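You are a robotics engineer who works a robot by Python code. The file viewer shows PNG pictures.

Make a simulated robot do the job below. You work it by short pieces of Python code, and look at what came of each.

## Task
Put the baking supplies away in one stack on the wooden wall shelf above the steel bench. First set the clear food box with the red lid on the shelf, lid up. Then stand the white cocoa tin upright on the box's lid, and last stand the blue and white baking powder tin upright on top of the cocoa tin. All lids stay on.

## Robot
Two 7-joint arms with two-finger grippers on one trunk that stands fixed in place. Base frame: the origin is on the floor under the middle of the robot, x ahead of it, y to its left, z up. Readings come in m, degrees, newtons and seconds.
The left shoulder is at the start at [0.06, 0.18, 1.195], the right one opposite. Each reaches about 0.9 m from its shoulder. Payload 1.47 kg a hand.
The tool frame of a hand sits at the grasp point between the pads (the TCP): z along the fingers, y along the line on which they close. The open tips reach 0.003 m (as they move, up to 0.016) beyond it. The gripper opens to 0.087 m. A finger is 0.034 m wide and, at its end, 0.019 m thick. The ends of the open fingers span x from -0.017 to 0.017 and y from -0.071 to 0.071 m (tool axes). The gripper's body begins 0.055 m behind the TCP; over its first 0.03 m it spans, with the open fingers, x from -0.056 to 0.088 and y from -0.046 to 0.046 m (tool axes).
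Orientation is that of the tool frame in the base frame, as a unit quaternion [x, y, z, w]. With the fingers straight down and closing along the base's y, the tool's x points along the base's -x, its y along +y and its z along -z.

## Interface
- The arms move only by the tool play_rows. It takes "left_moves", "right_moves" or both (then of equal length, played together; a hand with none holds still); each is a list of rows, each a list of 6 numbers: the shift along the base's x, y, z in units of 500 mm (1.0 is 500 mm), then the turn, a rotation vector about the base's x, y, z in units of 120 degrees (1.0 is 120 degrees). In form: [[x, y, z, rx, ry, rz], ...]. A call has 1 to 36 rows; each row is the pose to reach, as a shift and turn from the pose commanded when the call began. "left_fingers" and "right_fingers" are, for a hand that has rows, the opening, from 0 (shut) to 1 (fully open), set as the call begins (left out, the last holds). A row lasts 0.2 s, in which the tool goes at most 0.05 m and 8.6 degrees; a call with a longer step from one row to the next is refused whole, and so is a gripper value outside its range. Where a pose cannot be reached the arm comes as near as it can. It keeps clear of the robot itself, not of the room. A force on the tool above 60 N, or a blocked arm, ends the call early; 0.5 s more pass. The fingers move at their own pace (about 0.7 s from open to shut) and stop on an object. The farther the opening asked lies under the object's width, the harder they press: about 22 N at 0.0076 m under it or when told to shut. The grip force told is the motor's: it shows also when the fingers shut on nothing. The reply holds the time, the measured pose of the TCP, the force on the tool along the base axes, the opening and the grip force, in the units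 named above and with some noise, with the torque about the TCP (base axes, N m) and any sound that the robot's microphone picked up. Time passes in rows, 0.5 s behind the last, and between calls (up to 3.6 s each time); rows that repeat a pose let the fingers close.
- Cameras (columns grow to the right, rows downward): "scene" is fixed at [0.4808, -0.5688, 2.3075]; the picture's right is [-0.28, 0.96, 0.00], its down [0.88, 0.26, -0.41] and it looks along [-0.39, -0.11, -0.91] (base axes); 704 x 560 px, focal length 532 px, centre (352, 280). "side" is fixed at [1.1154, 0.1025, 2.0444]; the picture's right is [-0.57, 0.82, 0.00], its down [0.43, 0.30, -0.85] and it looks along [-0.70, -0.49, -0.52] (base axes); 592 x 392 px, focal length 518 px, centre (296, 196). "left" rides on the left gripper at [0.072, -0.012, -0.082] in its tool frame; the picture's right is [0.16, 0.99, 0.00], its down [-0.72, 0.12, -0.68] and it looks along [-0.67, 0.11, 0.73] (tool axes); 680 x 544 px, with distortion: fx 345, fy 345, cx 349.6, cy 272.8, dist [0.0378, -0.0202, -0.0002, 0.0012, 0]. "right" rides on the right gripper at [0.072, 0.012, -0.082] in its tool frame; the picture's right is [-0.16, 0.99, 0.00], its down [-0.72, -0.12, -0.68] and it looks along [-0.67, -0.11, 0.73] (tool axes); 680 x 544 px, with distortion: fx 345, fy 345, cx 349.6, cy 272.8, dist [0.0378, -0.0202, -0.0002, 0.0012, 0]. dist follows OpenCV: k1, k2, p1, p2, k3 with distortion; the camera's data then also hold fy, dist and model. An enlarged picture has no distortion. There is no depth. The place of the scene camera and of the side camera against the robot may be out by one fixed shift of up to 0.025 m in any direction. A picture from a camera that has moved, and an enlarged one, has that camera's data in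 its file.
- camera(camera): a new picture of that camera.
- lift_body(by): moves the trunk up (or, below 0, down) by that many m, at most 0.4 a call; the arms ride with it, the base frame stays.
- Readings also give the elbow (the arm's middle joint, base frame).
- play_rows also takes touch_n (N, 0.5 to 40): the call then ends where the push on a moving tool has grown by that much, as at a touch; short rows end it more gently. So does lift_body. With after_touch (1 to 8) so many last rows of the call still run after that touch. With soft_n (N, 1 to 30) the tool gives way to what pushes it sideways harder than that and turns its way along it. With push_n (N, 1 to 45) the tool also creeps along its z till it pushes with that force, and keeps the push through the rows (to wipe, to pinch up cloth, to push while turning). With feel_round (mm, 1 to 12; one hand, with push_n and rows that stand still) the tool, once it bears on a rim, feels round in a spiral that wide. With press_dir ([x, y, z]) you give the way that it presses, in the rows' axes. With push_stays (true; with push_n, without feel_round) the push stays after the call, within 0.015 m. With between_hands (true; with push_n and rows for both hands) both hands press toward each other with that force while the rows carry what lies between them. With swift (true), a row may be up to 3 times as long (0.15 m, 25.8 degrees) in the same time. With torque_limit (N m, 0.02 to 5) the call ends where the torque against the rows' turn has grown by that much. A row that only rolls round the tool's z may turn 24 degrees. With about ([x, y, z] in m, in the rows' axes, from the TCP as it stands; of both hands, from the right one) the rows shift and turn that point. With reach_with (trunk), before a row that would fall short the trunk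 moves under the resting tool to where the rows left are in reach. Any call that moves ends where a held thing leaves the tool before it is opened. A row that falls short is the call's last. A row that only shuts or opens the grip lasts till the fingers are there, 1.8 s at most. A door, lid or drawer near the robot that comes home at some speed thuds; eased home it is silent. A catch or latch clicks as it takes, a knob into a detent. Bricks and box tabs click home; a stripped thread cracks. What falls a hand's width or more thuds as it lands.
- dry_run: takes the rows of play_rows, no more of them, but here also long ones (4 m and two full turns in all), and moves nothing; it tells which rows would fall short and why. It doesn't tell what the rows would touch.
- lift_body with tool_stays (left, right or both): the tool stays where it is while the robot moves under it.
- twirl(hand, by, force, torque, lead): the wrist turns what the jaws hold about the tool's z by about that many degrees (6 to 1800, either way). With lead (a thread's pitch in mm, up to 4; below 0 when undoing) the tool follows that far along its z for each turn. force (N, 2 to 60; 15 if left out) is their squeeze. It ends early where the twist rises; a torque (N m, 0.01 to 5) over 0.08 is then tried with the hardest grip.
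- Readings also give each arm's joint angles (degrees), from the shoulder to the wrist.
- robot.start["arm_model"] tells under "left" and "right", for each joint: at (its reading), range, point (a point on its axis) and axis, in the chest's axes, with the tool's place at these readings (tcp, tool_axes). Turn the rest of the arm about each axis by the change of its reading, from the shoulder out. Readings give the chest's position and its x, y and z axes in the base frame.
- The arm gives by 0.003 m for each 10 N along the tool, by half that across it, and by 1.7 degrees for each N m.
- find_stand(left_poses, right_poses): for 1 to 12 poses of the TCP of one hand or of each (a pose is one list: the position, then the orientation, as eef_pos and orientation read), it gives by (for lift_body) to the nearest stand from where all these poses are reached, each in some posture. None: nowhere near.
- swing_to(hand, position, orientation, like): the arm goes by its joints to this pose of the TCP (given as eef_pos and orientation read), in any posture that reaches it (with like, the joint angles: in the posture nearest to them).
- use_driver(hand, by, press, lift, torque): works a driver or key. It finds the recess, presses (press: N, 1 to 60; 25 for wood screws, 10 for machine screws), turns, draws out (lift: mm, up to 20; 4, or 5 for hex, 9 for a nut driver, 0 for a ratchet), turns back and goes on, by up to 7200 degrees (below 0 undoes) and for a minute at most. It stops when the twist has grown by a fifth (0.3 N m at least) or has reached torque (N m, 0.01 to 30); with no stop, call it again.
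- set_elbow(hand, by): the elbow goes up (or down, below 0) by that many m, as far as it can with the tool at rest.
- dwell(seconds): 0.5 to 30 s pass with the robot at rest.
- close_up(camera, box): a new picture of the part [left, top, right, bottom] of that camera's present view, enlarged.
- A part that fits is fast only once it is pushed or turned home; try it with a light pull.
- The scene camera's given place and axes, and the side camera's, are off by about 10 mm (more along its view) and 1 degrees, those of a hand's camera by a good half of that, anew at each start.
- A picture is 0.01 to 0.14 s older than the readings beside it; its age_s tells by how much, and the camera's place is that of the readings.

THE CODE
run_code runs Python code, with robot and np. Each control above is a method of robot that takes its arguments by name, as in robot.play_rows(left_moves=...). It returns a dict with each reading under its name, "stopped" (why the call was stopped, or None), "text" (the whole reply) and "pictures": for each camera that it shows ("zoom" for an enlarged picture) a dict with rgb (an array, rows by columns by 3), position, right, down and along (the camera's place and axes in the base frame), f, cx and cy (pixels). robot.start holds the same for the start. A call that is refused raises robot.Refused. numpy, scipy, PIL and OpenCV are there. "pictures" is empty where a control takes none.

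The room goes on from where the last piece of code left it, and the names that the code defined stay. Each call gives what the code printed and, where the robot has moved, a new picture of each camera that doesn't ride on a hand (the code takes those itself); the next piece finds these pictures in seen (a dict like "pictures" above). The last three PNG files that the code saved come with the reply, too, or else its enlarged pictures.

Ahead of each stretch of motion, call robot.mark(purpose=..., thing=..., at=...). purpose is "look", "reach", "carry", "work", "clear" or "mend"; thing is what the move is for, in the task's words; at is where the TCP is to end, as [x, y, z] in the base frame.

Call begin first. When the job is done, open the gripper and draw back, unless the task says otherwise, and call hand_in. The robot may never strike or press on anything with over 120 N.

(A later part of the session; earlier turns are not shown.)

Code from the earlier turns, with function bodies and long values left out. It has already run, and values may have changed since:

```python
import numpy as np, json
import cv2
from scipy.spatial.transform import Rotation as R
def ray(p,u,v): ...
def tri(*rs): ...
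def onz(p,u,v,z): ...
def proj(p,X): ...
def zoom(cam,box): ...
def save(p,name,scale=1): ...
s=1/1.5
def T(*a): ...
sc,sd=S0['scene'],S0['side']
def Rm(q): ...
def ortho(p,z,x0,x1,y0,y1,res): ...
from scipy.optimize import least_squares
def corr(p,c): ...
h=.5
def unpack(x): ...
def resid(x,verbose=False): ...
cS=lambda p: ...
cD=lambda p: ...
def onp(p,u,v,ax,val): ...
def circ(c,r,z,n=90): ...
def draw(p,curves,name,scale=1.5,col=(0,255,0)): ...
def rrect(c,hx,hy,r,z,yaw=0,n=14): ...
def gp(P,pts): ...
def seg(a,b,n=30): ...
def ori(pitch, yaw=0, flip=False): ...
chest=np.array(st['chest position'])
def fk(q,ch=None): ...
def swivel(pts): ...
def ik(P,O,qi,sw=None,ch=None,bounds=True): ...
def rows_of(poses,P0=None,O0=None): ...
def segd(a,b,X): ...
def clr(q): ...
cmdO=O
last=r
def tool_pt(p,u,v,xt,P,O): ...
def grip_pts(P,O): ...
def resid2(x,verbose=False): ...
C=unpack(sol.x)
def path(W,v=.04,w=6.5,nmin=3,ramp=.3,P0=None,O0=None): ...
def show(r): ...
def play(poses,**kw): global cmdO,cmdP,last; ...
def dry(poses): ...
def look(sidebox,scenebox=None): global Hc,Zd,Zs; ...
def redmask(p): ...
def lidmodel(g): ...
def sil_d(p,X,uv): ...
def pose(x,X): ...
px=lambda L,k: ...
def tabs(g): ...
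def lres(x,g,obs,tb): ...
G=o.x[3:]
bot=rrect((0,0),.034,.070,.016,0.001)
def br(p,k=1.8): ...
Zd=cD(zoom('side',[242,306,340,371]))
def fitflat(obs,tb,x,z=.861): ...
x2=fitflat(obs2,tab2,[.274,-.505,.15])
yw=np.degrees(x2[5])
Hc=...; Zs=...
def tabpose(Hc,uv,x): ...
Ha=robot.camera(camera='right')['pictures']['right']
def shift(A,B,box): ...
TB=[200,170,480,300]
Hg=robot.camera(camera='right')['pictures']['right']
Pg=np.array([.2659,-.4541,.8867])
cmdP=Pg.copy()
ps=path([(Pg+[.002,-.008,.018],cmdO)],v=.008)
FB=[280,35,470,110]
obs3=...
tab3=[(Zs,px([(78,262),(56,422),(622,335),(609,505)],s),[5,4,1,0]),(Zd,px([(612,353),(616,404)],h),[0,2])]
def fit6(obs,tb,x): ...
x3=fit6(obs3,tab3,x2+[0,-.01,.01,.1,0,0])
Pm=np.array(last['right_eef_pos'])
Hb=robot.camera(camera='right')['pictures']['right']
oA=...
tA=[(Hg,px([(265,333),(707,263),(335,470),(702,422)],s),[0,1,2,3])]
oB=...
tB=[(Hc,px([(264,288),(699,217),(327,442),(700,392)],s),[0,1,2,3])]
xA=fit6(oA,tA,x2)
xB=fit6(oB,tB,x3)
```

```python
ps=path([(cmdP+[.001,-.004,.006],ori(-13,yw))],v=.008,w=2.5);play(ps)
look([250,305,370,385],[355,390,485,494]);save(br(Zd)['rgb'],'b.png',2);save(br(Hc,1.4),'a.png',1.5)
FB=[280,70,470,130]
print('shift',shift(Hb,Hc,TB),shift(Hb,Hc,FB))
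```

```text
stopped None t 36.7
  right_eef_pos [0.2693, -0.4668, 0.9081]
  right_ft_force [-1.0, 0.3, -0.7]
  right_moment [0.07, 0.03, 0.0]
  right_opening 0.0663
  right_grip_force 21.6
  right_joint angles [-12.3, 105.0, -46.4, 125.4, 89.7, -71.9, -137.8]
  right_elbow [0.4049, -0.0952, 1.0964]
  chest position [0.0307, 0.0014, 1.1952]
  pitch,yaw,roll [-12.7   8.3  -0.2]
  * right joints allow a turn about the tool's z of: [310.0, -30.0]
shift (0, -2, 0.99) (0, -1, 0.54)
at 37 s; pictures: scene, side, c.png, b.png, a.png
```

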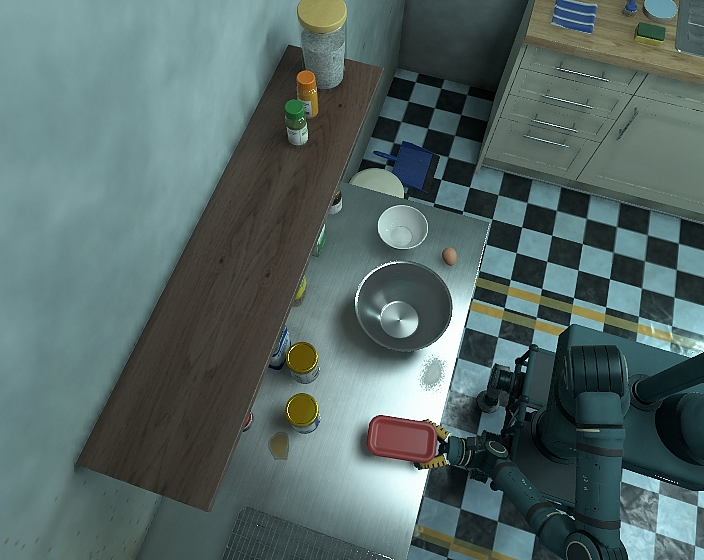

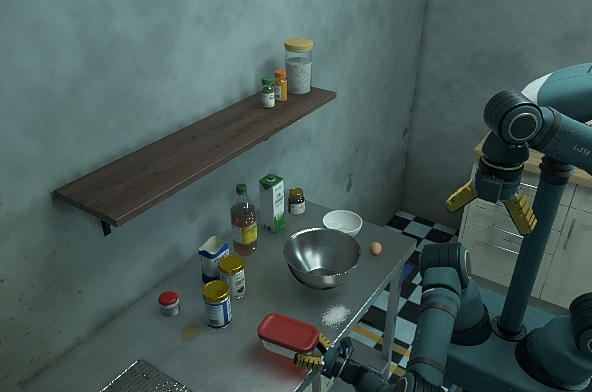

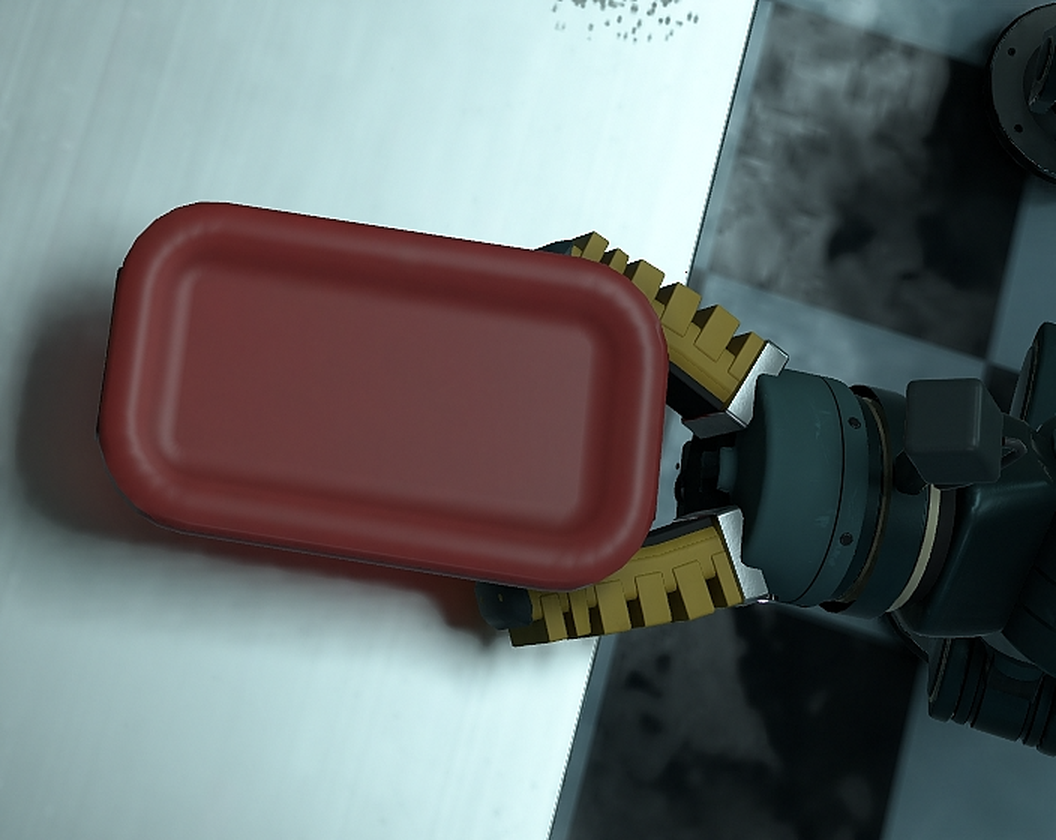

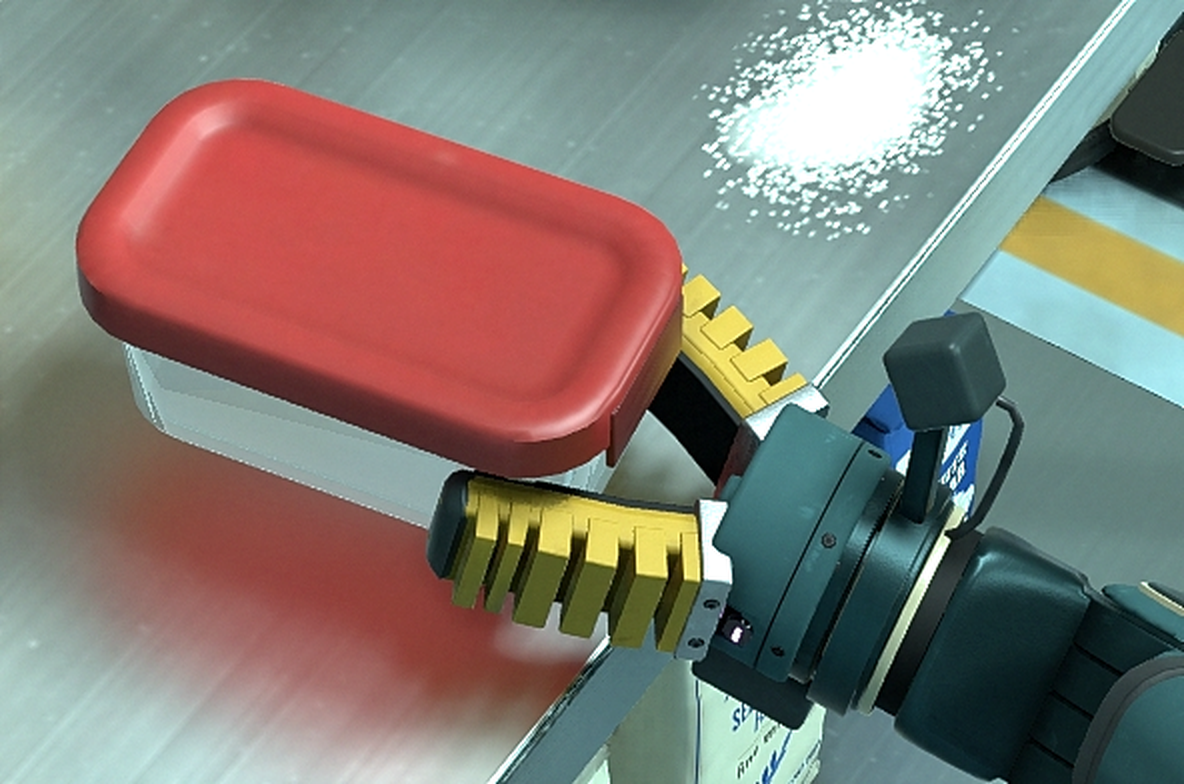

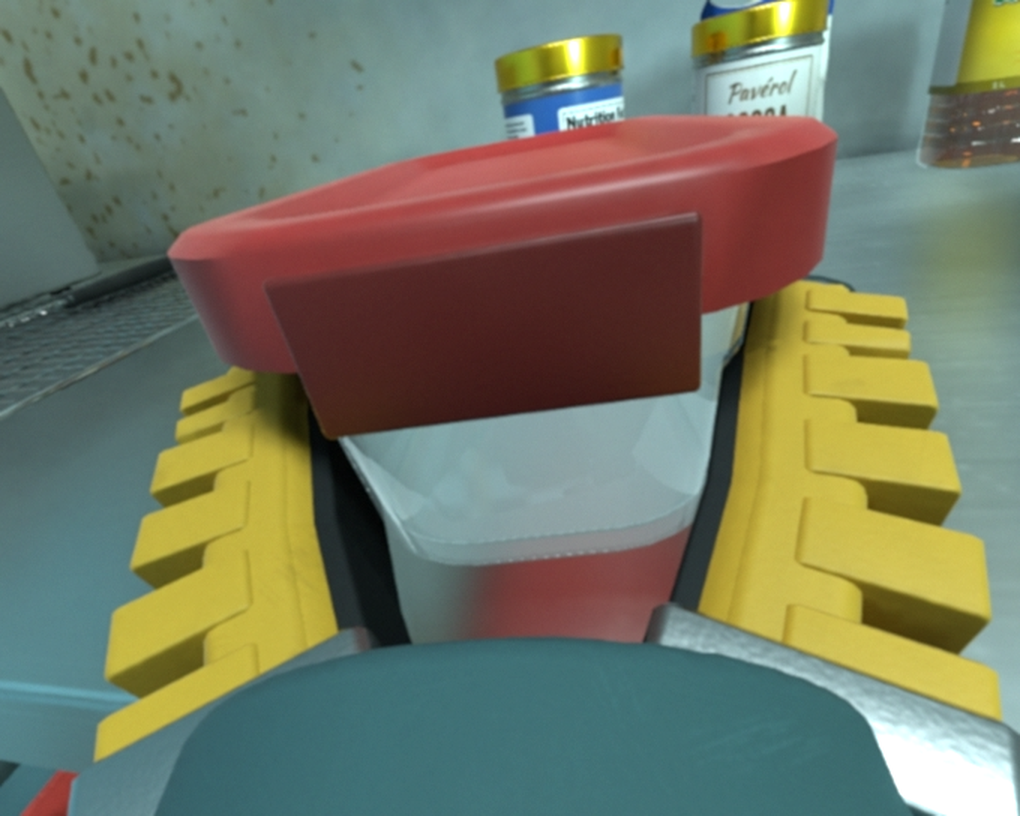

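```python
for P in([.13,-.897,1.64],[.13,-.90,1.65],[.10,-.90,1.65],[.13,-.905,1.64]):
    print(P,robot.find_stand(right_poses=[P+list(ori(0).as_quat())])['text'])
Hb=Hc
W1=[([.274,-.474,.955],ori(-13.7,yw))]
W2=[([.30,-.52,1.04],ori(-13.7,7)),([.33,-.60,1.15],ori(-13.7,5)),([.32,-.62,1.33],ori(-13.7,3)),([.28,-.635,1.425],ori(-13.7,1)),([.19,-.74,1.435],ori(-13,0)),([.13,-.825,1.425],ori(-11,0))]
p1=path(W1,v=.016);p2=path(W2,v=.035,P0=W1[-1][0],O0=W1[-1][1])
print(len(p1),len(p2))
if dry(W1+p2+[([.13,-.848,1.396],ori(-6))]):
    play(p1)
    Hc=robot.camera(camera='right')['pictures']['right'];print('shift',shift(Hb,Hc,TB));save(br(Hc,1.4),'a.png',1.5)
```

```text
[0.13, -0.897, 1.64] by: None
[0.13, -0.9, 1.65] by: None
[0.1, -0.9, 1.65] by: None
[0.13, -0.905, 1.64] by: None
5 27
29 every row is in reach
stopped None t 38.2
  right_eef_pos [0.2748, -0.4752, 0.9535]
  right_ft_force [-0.6, 0.2, -0.9]
  right_moment [0.06, 0.04, 0.0]
  right_opening 0.0663
  right_grip_force 22.1
  right_joint angles [-14.4, 100.9, -50.1, 131.0, 85.9, -70.4, -136.4]
  right_elbow [0.4074, -0.0921, 1.1281]
  chest position [0.0308, 0.0013, 1.1952]
  pitch,yaw,roll [-13.7   8.3  -0.3]
  * right joints allow a turn about the tool's z of: [310.0, -30.0]
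shift (0, 0, 0.99)
at 38 s; pictures: scene, side, a.png
```

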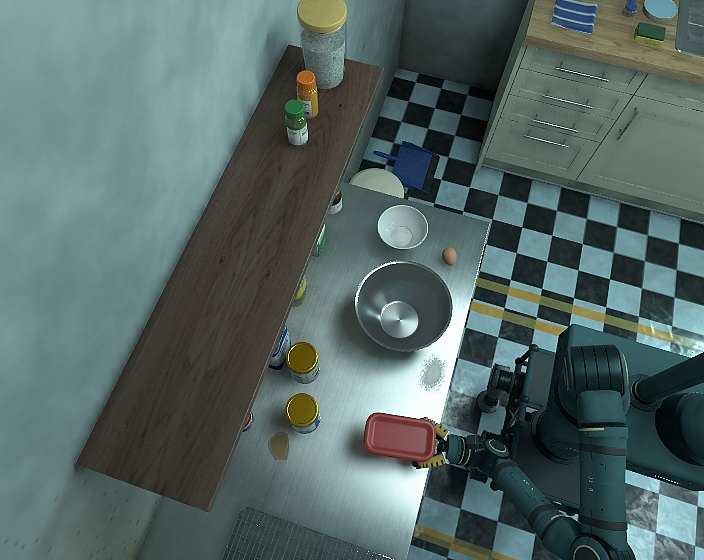

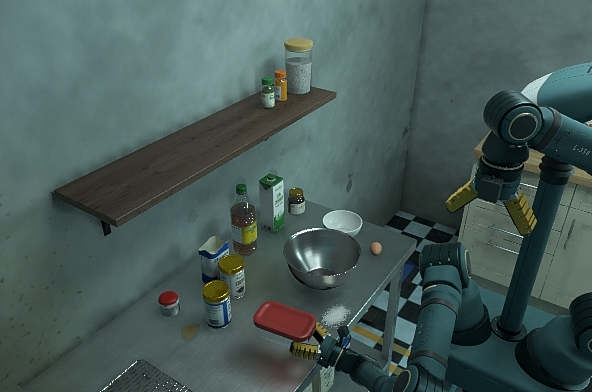

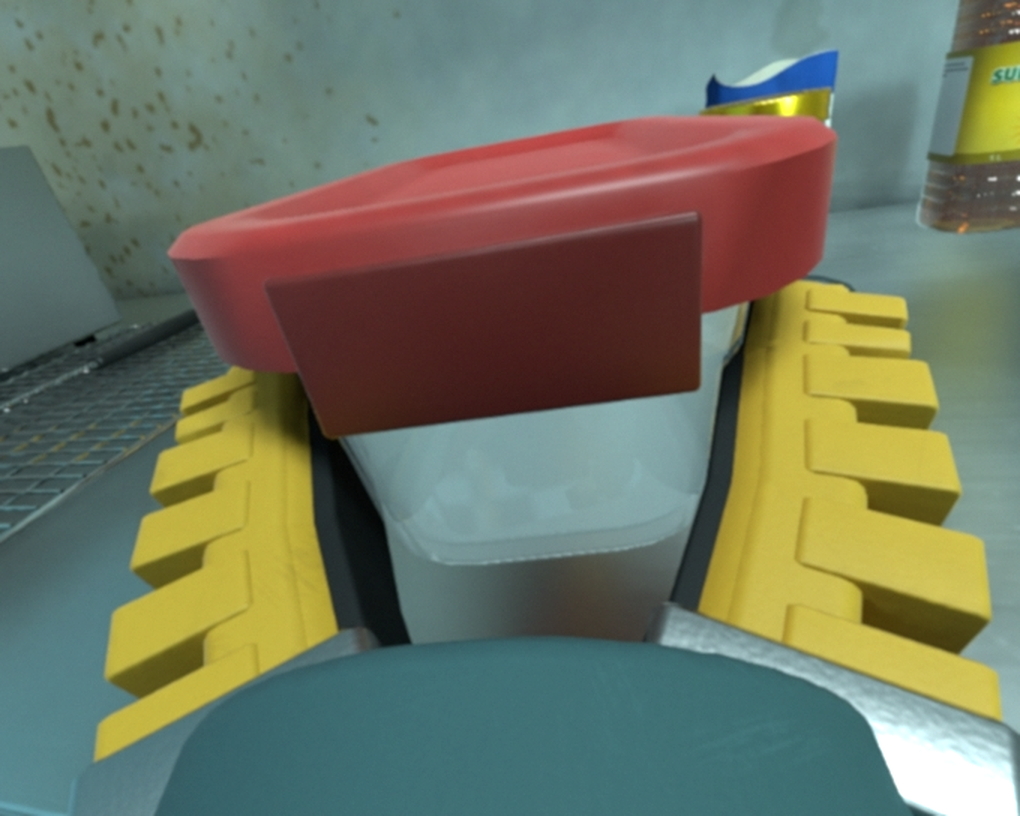

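```python
for P in([.13,-.897,1.64],[.13,-.90,1.65],[.13,-.91,1.66],[.13,-.92,1.67],[.08,-.92,1.67],[.13,-.93,1.68]):
    print(P,robot.dry_run(right_moves=rows_of(W2+[([P[0],-.75,P[2]],ori(0)),(P,ori(0))]))['text'])
for P in([.13,-.88,1.62],[.13,-.885,1.63],[.08,-.89,1.63],[.08,-.895,1.635]):
    print(P,robot.find_stand(right_poses=[P+list(ori(0).as_quat())])['text'])
for dz in(0,.036):
    print(ik(np.array([.11,-.90,1.645]),ori(0),np.array([36,28,-101,38,-112,-30,-17.]),None,chest+[0,0,dz]))
```

```text
[0.13, -0.897, 1.64] right hand would fall short: row 7 (row 7: joint 3 at its end (1 is at the shoulder); short by 0.043 m and 2.0 degrees; another posture of the arm reaches the last pose; with reach_with the robot looks for a place from which the rows are in reach)
[0.13, -0.9, 1.65] right hand would fall short: row 7 (row 7: joint 3 at its end (1 is at the shoulder); short by 0.052 m and 2.0 degrees; another posture of the arm reaches the last pose; with reach_with the robot looks for a place from which the rows are in reach)
[0.13, -0.91, 1.66] right hand would fall short: row 7, 8 (row 7: joint 3 at its end (1 is at the shoulder); short by 0.059 m and 3.0 degrees; no clear posture reaches the last pose from here; with reach_with the robot looks for a place from which the rows are in reach)
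[0.13, -0.92, 1.67] right hand would fall short: row 7, 8 (row 7: joint 3 at its end (1 is at the shoulder); short by 0.063 m and 3.0 degrees; no clear posture reaches the last pose from here; with reach_with the robot looks for a place from which the rows are in reach)
[0.08, -0.92, 1.67] right hand would fall short: row 8 (row 8: the arm is stretched; short by 0.028 m and 0.0 degrees; no clear posture reaches the last pose from here; with reach_with the robot looks for a place from which the rows are in reach)
[0.13, -0.93, 1.68] right hand would fall short: row 7, 8 (row 7: joint 3 at its end (1 is at the shoulder); short by 0.073 m and 3.0 degrees; no clear posture reaches the last pose from here; with reach_with the robot looks for a place from which the rows are in reach)
[0.13, -0.88, 1.62] by: 0.0
[0.13, -0.885, 1.63] by: None
[0.08, -0.89, 1.63] by: None
[0.08, -0.895, 1.635] by: None
(array([  52.307 ,   27.3211,  -93.388 ,   29.2409, -106.4982,  -34.003 ,  -16.27  ]), np.float64(4.075675445491741e-05))
(array([  36.6853,   24.8531,  -92.5547,   46.118 , -106.2386,  -24.5225,  -32.0092]), np.float64(3.259794770863155e-05))
at 38 s; pictures: scene, side
```

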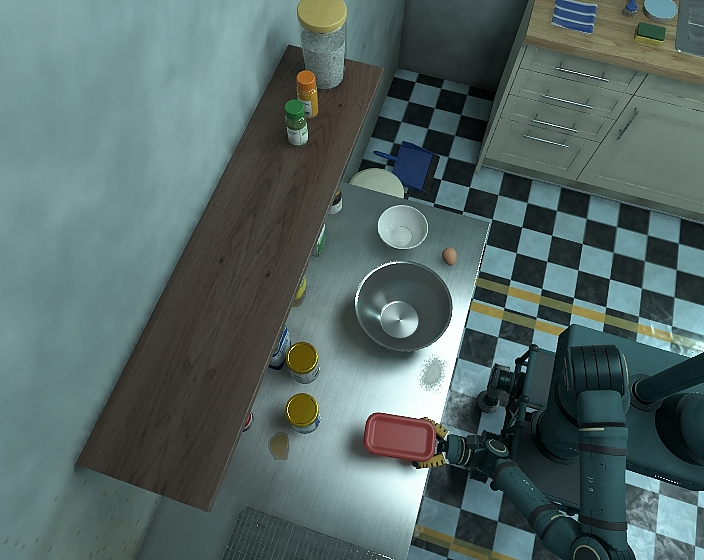

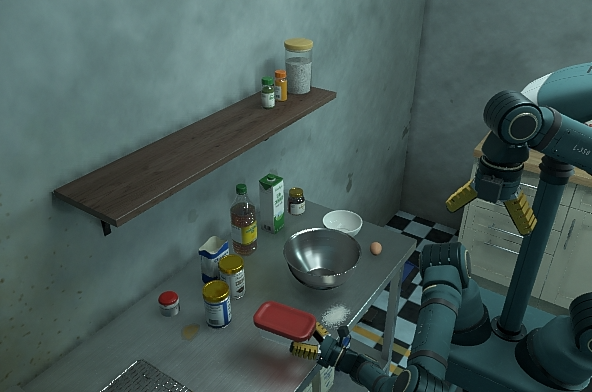

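```python
W2=[([.30,-.52,1.04],ori(-13.7,7)),([.335,-.60,1.15],ori(-13.7,5)),([.335,-.625,1.33],ori(-13.7,3)),([.30,-.645,1.428],ori(-13.7,1)),([.21,-.76,1.44],ori(-13,0)),([.13,-.83,1.425],ori(-11,0))]
p2=path(W2,v=.033)
# clearance of the box's far end to the shelf edge
for P,O in p2:
    f=P+O.apply(R.from_euler('y',13.7,degrees=True).inv().apply([-.0245,0,.139]))
    if f[1]<-.775:print(f.round(3),end=' ')
robot.mark(purpose='carry',thing='clear food box with the red lid',at=[.13,-.846,1.396])
if dry(p2):
    play(p2)
    Hc=robot.camera(camera='right')['pictures']['right'];print('shift',shift(Hb,Hc,TB))
    def around(cam,P,w):
        u,v=proj(cD(sd) if cam=='side' else cS(sc),np.array(P))[0];hh=w*(392/592 if cam=='side' else 560/704)
        W_,H_=(592,392) if cam=='side' else (704,560)
        u=np.clip(u,w/2,W_-w/2);v=np.clip(v,hh/2,H_-hh/2)
        return [int(u-w/2),int(v-hh/2),int(u+w/2),int(v+hh/2)]
    look(around('side',[.13,-.85,1.42],130),around('scene',[.13,-.85,1.42],190));save(br(Zd)['rgb'],'b.png',2);save(br(Hc,1.4),'a.png',1.5)
```

```text
[ 0.308 -0.781  1.399] [ 0.285 -0.802  1.408] [ 0.265 -0.828  1.411] [ 0.245 -0.855  1.413] [ 0.225 -0.881  1.414] [ 0.204 -0.905  1.413] [ 0.18  -0.928  1.41 ] [ 0.158 -0.946  1.404] [ 0.143 -0.958  1.399] [ 0.133 -0.965  1.395] [ 0.13  -0.968  1.394] 28 every row is in reach
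stopped None t 44.1
  right_eef_pos [0.1305, -0.8311, 1.4232]
  right_ft_force [0.5, -0.2, -1.4]
  right_moment [0.09, -0.02, 0.01]
  right_opening 0.0663
  right_grip_force 22.2
  right_joint angles [3.0, 29.4, -103.5, 100.5, 1.2, -38.6, -147.4]
  right_elbow [0.2317, -0.3335, 1.4788]
  chest position [0.0296, -0.0001, 1.1929]
  pitch,yaw,roll [-11.1  -0.2  -0. ]
  * right joints allow a turn about the tool's z of: [360.0, -120.0]
shift (0, -1, 0.93)
at 44 s; pictures: scene, side, c.png, b.png, a.png
```

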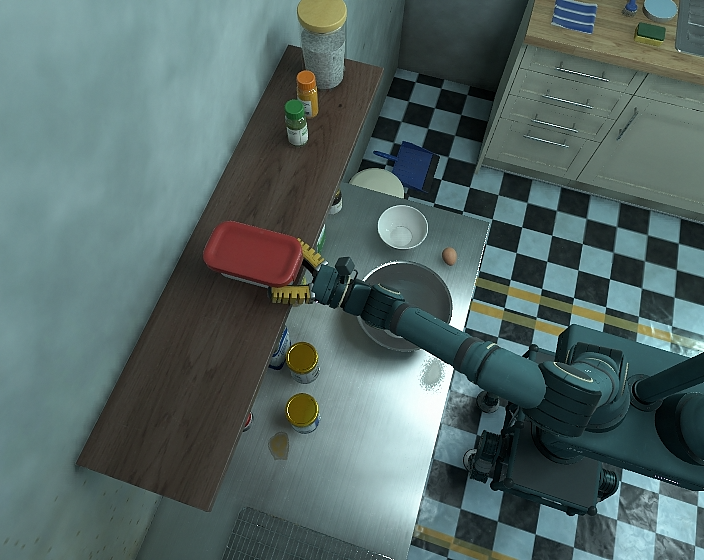

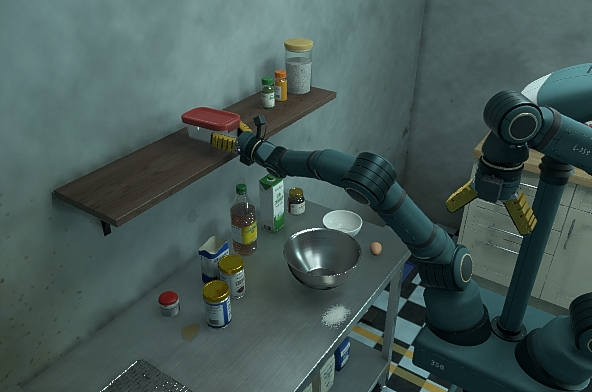

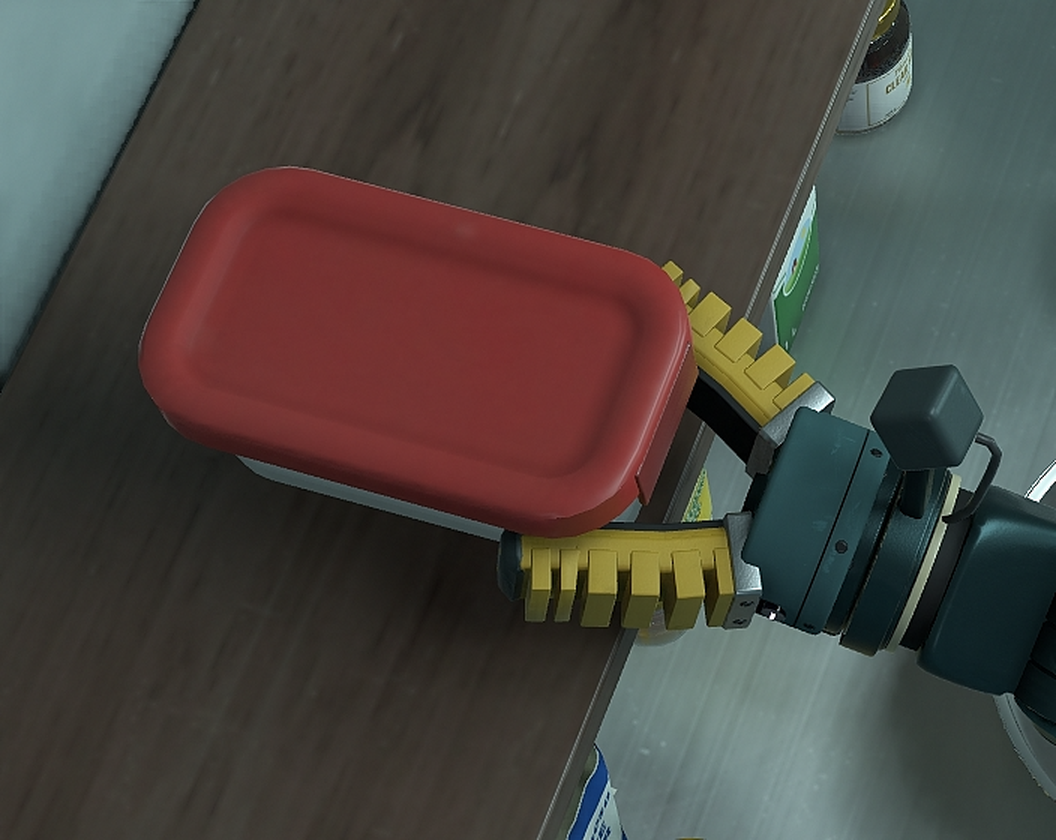

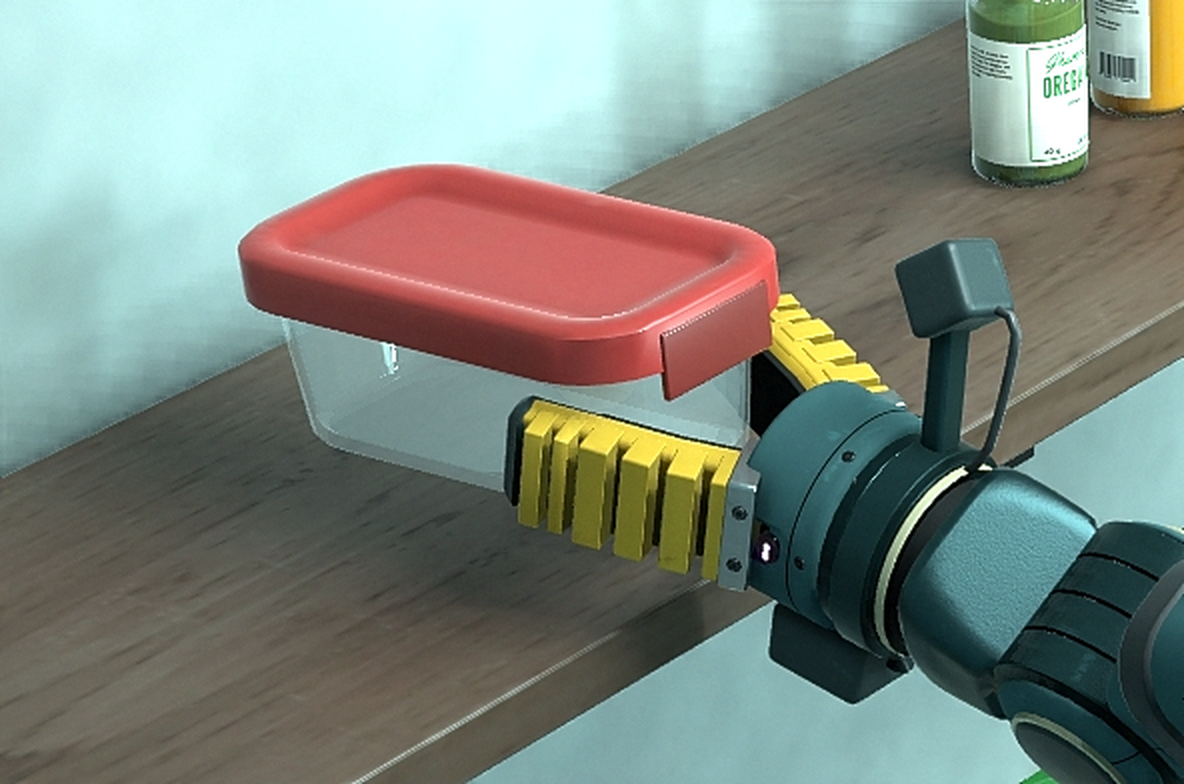

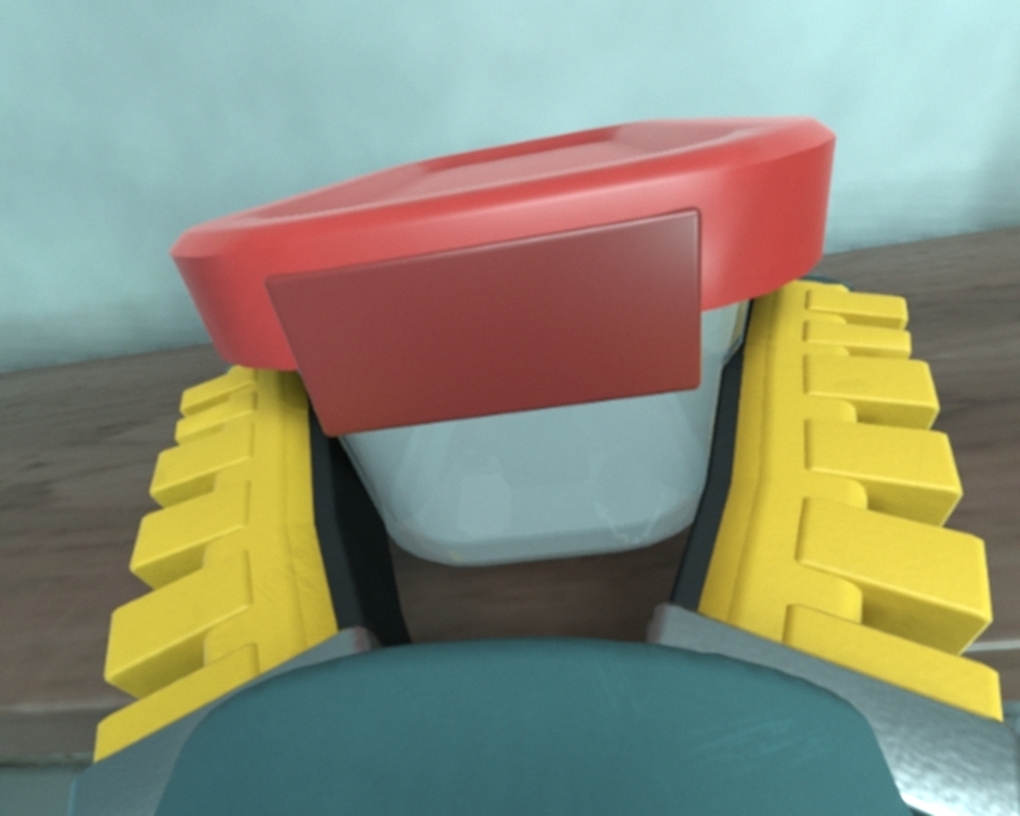

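```python
ps=path([([.13,-.843,1.417],ori(-7)),([.13,-.845,1.408],ori(-6)),([.13,-.845,1.402],ori(-6))],v=.006,w=2)
ps+=[(np.array([.13,-.845,z]),ori(-6)) for z in np.arange(1.4005,1.391,-.0015)]
r=play(ps,touch_n=3.5)
look(around('side',[.13,-.85,1.41],130),around('scene',[.13,-.87,1.41],190));save(br(Zd)['rgb'],'b.png',2);save(br(Hc,1.4),'a.png',1.5)
```

```text
stopped stopped in row 15 (right hand): the force on the tool changed by as much as was asked; the commanded pose now lies on the row's line, as far along as the tool got t 47.7
  right_eef_pos [0.1281, -0.8459, 1.3949]
  right_ft_force [0.5, -2.0, 0.4]
  right_moment [-0.01, -0.05, 0.0]
  right_opening 0.0656
  right_grip_force 21.0
  right_joint angles [7.4, 28.0, -97.7, 98.9, -1.0, -35.1, -147.4]
  right_elbow [0.2181, -0.3432, 1.4776]
  chest position [0.0298, 0.0009, 1.1947]
  pitch,yaw,roll [-6.1 -0.3 -0.1]
  * right joints allow a turn about the tool's z of: [360.0, -130.0]
  * stopped in row 15 (right hand): the force on the tool changed by as much as was asked; the commanded pose now lies on the row's line, as far along as the tool got
at 48 s; pictures: scene, side, c.png, b.png, a.png
```

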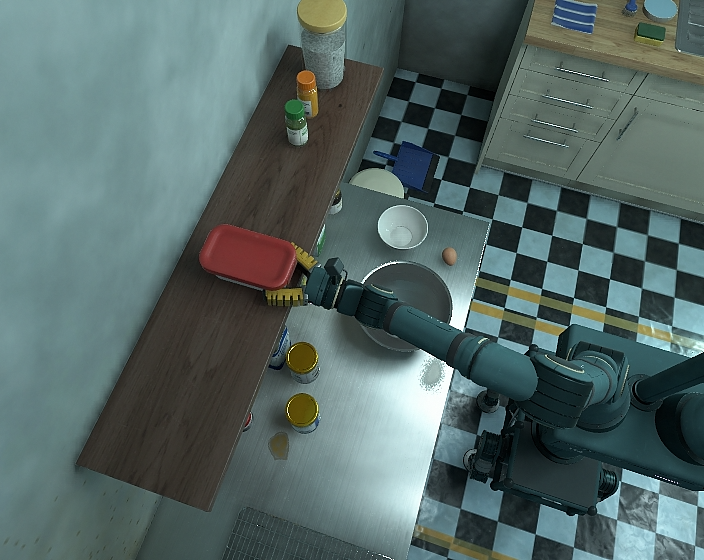

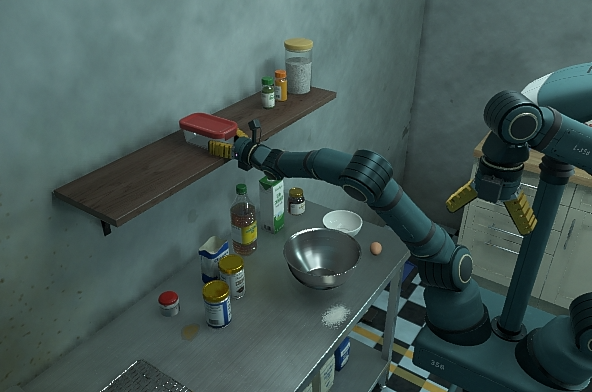

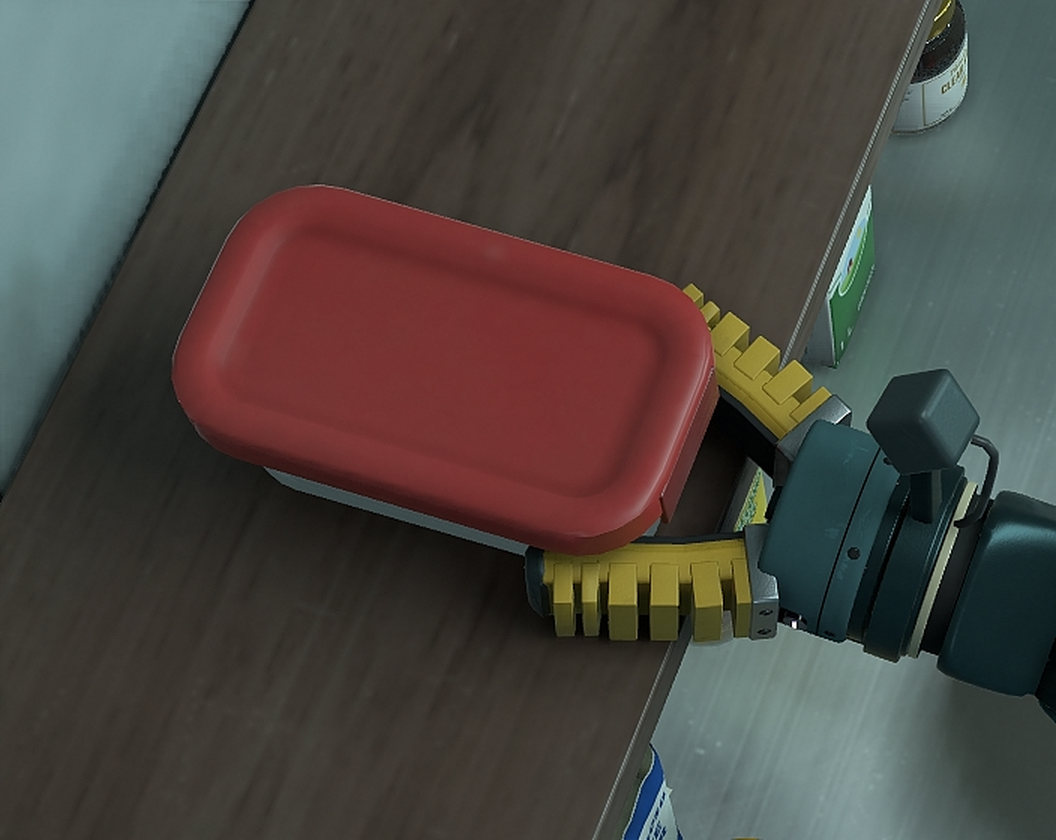

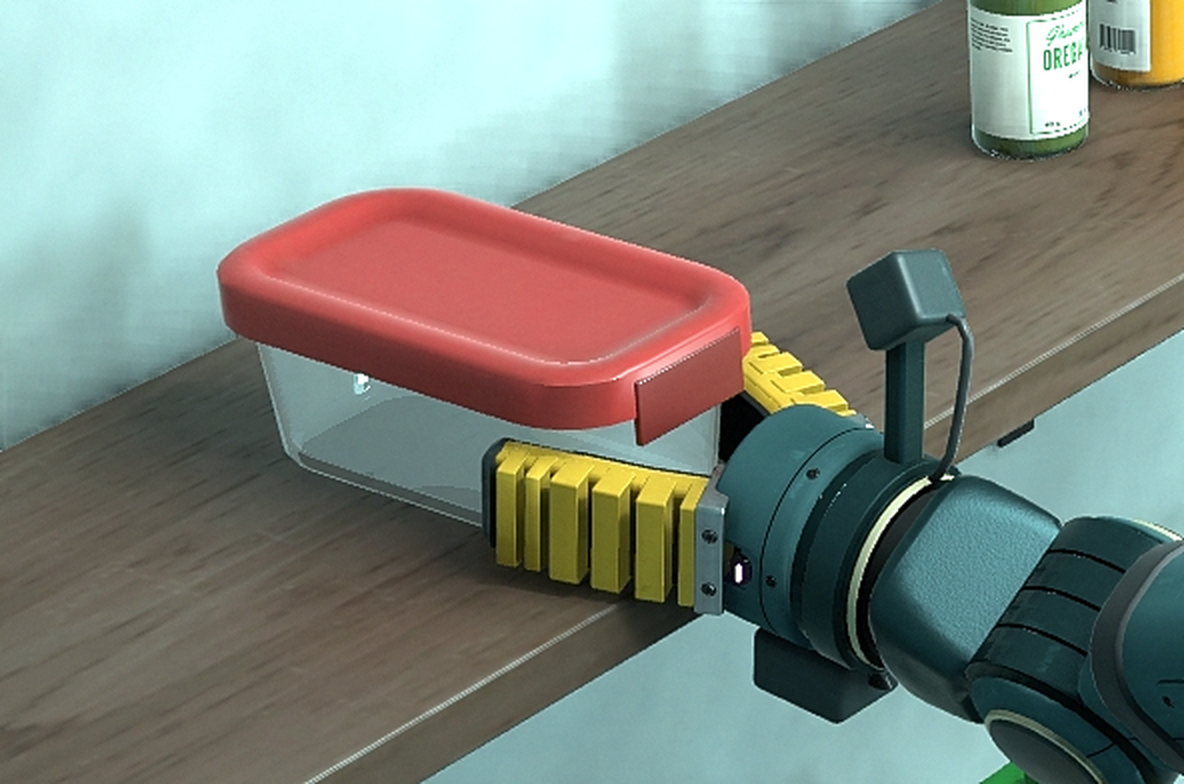

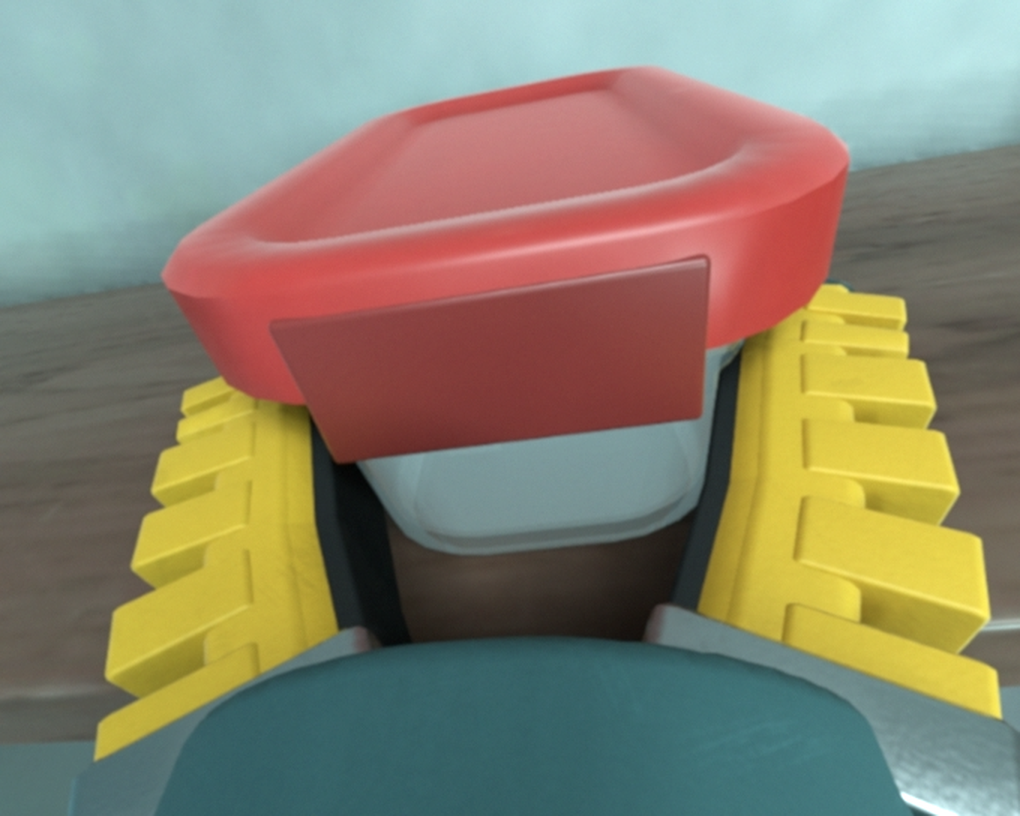

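```python
cmdP=np.array([.1295,-.8458,1.3949]);cmdO=ori(-6,-.2)
cc=np.array([*C['cocoa'][:2],.931]);Oc=ori(0,-7);gc=cc-Oc.apply([0,0,.011]);print(gc)
W=[([.131,-.775,1.398],ori(-5)),([.17,-.72,1.31],ori(-2,-2)),([.19,-.71,1.12],ori(0,-5)),([.176,-.712,.985],Oc),([gc[0],-.742,.936],Oc)]
ps=path(W,v=.04)
if dry(ps+[(gc,Oc)]):
    robot.mark(purpose='clear',thing='clear food box with the red lid',at=[.131,-.775,1.398])
    r=play([(cmdP,cmdO)],right_fingers=.082/.087)
    if r['right_opening']>.075:
        robot.mark(purpose='reach',thing='white cocoa tin',at=gc.tolist())
        play(ps)
    look(around('side',[.17,-.73,.93],170),around('scene',[.17,-.70,.95],220));save(br(Zd)['rgb'],'b.png',2);save(br(Hc,1.4),'a.png',1.5)
```

```text
[ 0.1692 -0.8054  0.931 ]
20 every row is in reach
stopped None t 48.5
  right_eef_pos [0.1281, -0.8459, 1.3949]
  right_ft_force [-0.7, 0.0, 0.0]
  right_moment [0.04, -0.03, 0.03]
  right_opening 0.0818
  right_grip_force 0.8
  right_joint angles [7.3, 28.0, -97.8, 98.9, -1.0, -35.1, -147.4]
  right_elbow [0.2181, -0.3432, 1.4776]
  chest position [0.0298, 0.0008, 1.1947]
  pitch,yaw,roll [-6.1 -0.3 -0.1]
  * right joints allow a turn about the tool's z of: [360.0, -130.0]
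stopped None t 52.7
  right_eef_pos [0.1694, -0.7415, 0.9359]
  right_ft_force [-0.6, -0.5, 0.0]
  right_moment [-0.05, 0.03, 0.0]
  right_opening 0.0818
  right_grip_force 0.9
  right_joint angles [26.7, 81.4, -63.7, 108.1, 50.1, -58.4, -140.6]
  right_elbow [0.3685, -0.3759, 1.1646]
  chest position [0.0298, 0.0003, 1.1956]
  pitch,yaw,roll [-0.  -7.1  0. ]
  * right joints allow a turn about the tool's z of: [360.0, -70.0]
at 53 s; pictures: scene, side, c.png, b.png, a.png
```

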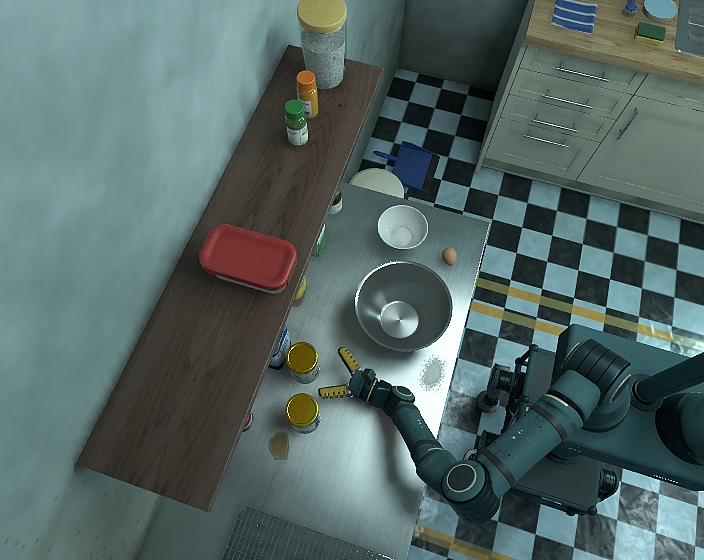

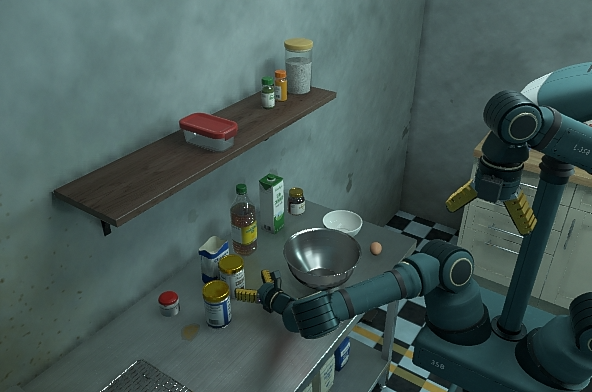

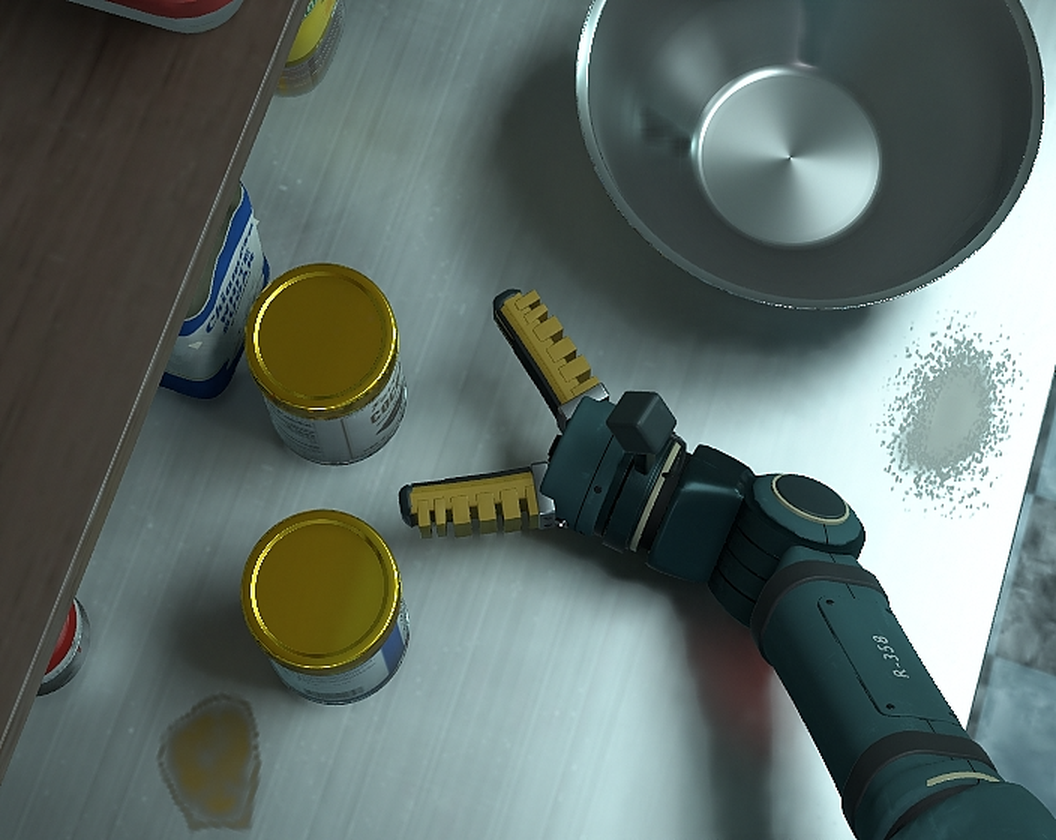

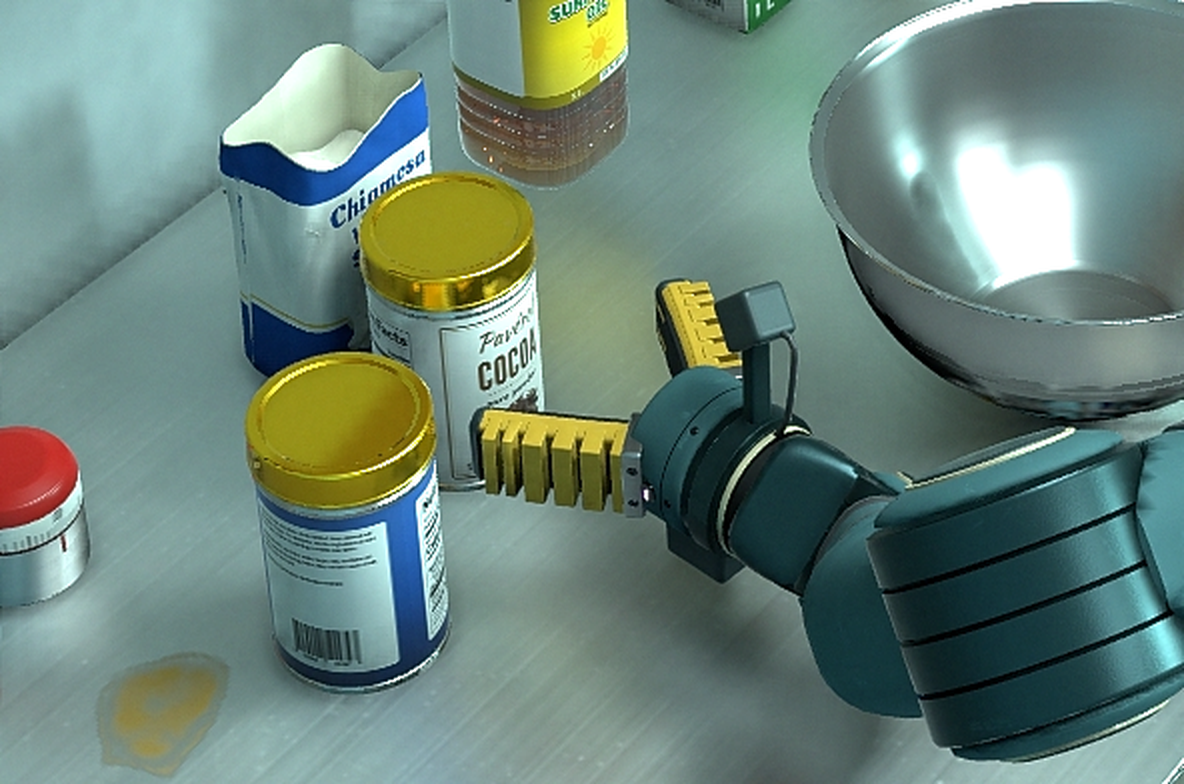

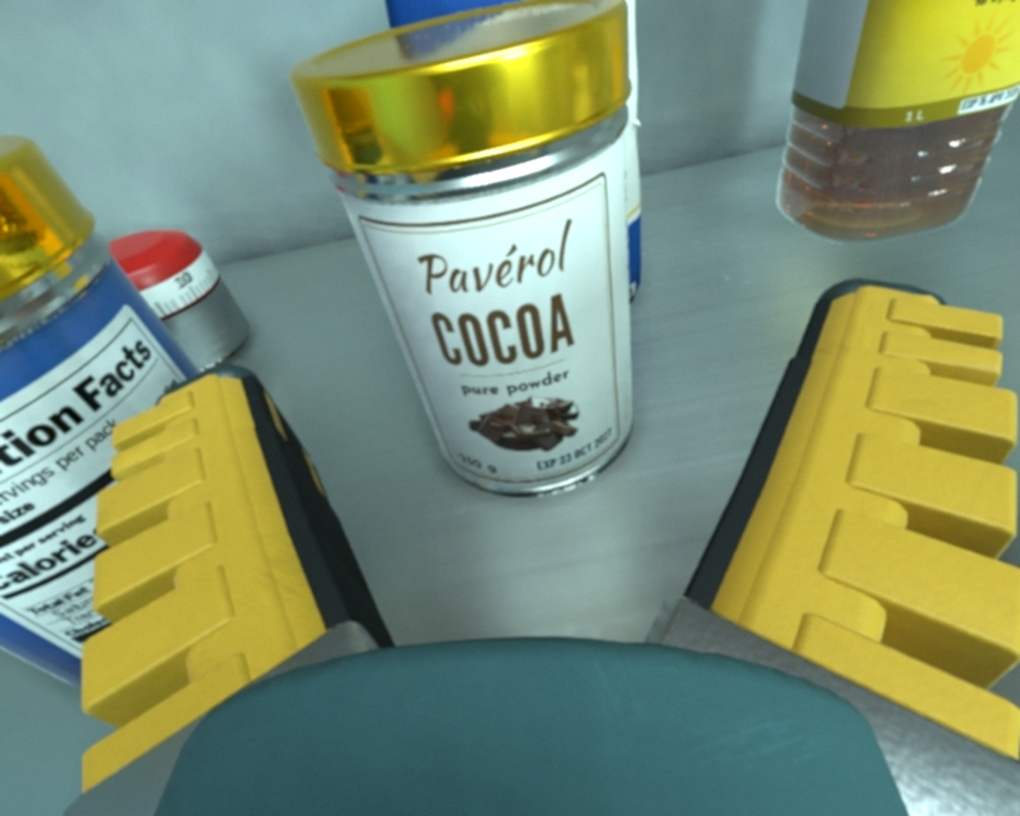

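```python
Hcoc=Hc
cur=[circ(C[k],r,z) for k in('cocoa','bp') for r,z in((.04,.988),(.04,.970),(.0385,.862))]
draw(br(Hc,1.2),cur,'a.png',1.5,(255,0,0))
Bs=cS(zoom('scene',around('scene',[.128,-.90,1.42],130)));Bd=cD(zoom('side',around('side',[.128,-.90,1.41],98)))
xs=np.array([.128,-.90,1.370,0,0,0.])
cur=[pose(xs,bot),pose(xs,rrect((0,0),*G[:4])),pose(xs,tabs(G))]
draw(br(Bd,1.3),cur,'b.png',2,(0,0,255));draw(br(Bs,1.3),cur,'c.png',1.5,(0,255,255))
```

```text
at 53 s; pictures: a.png, b.png, c.png
```

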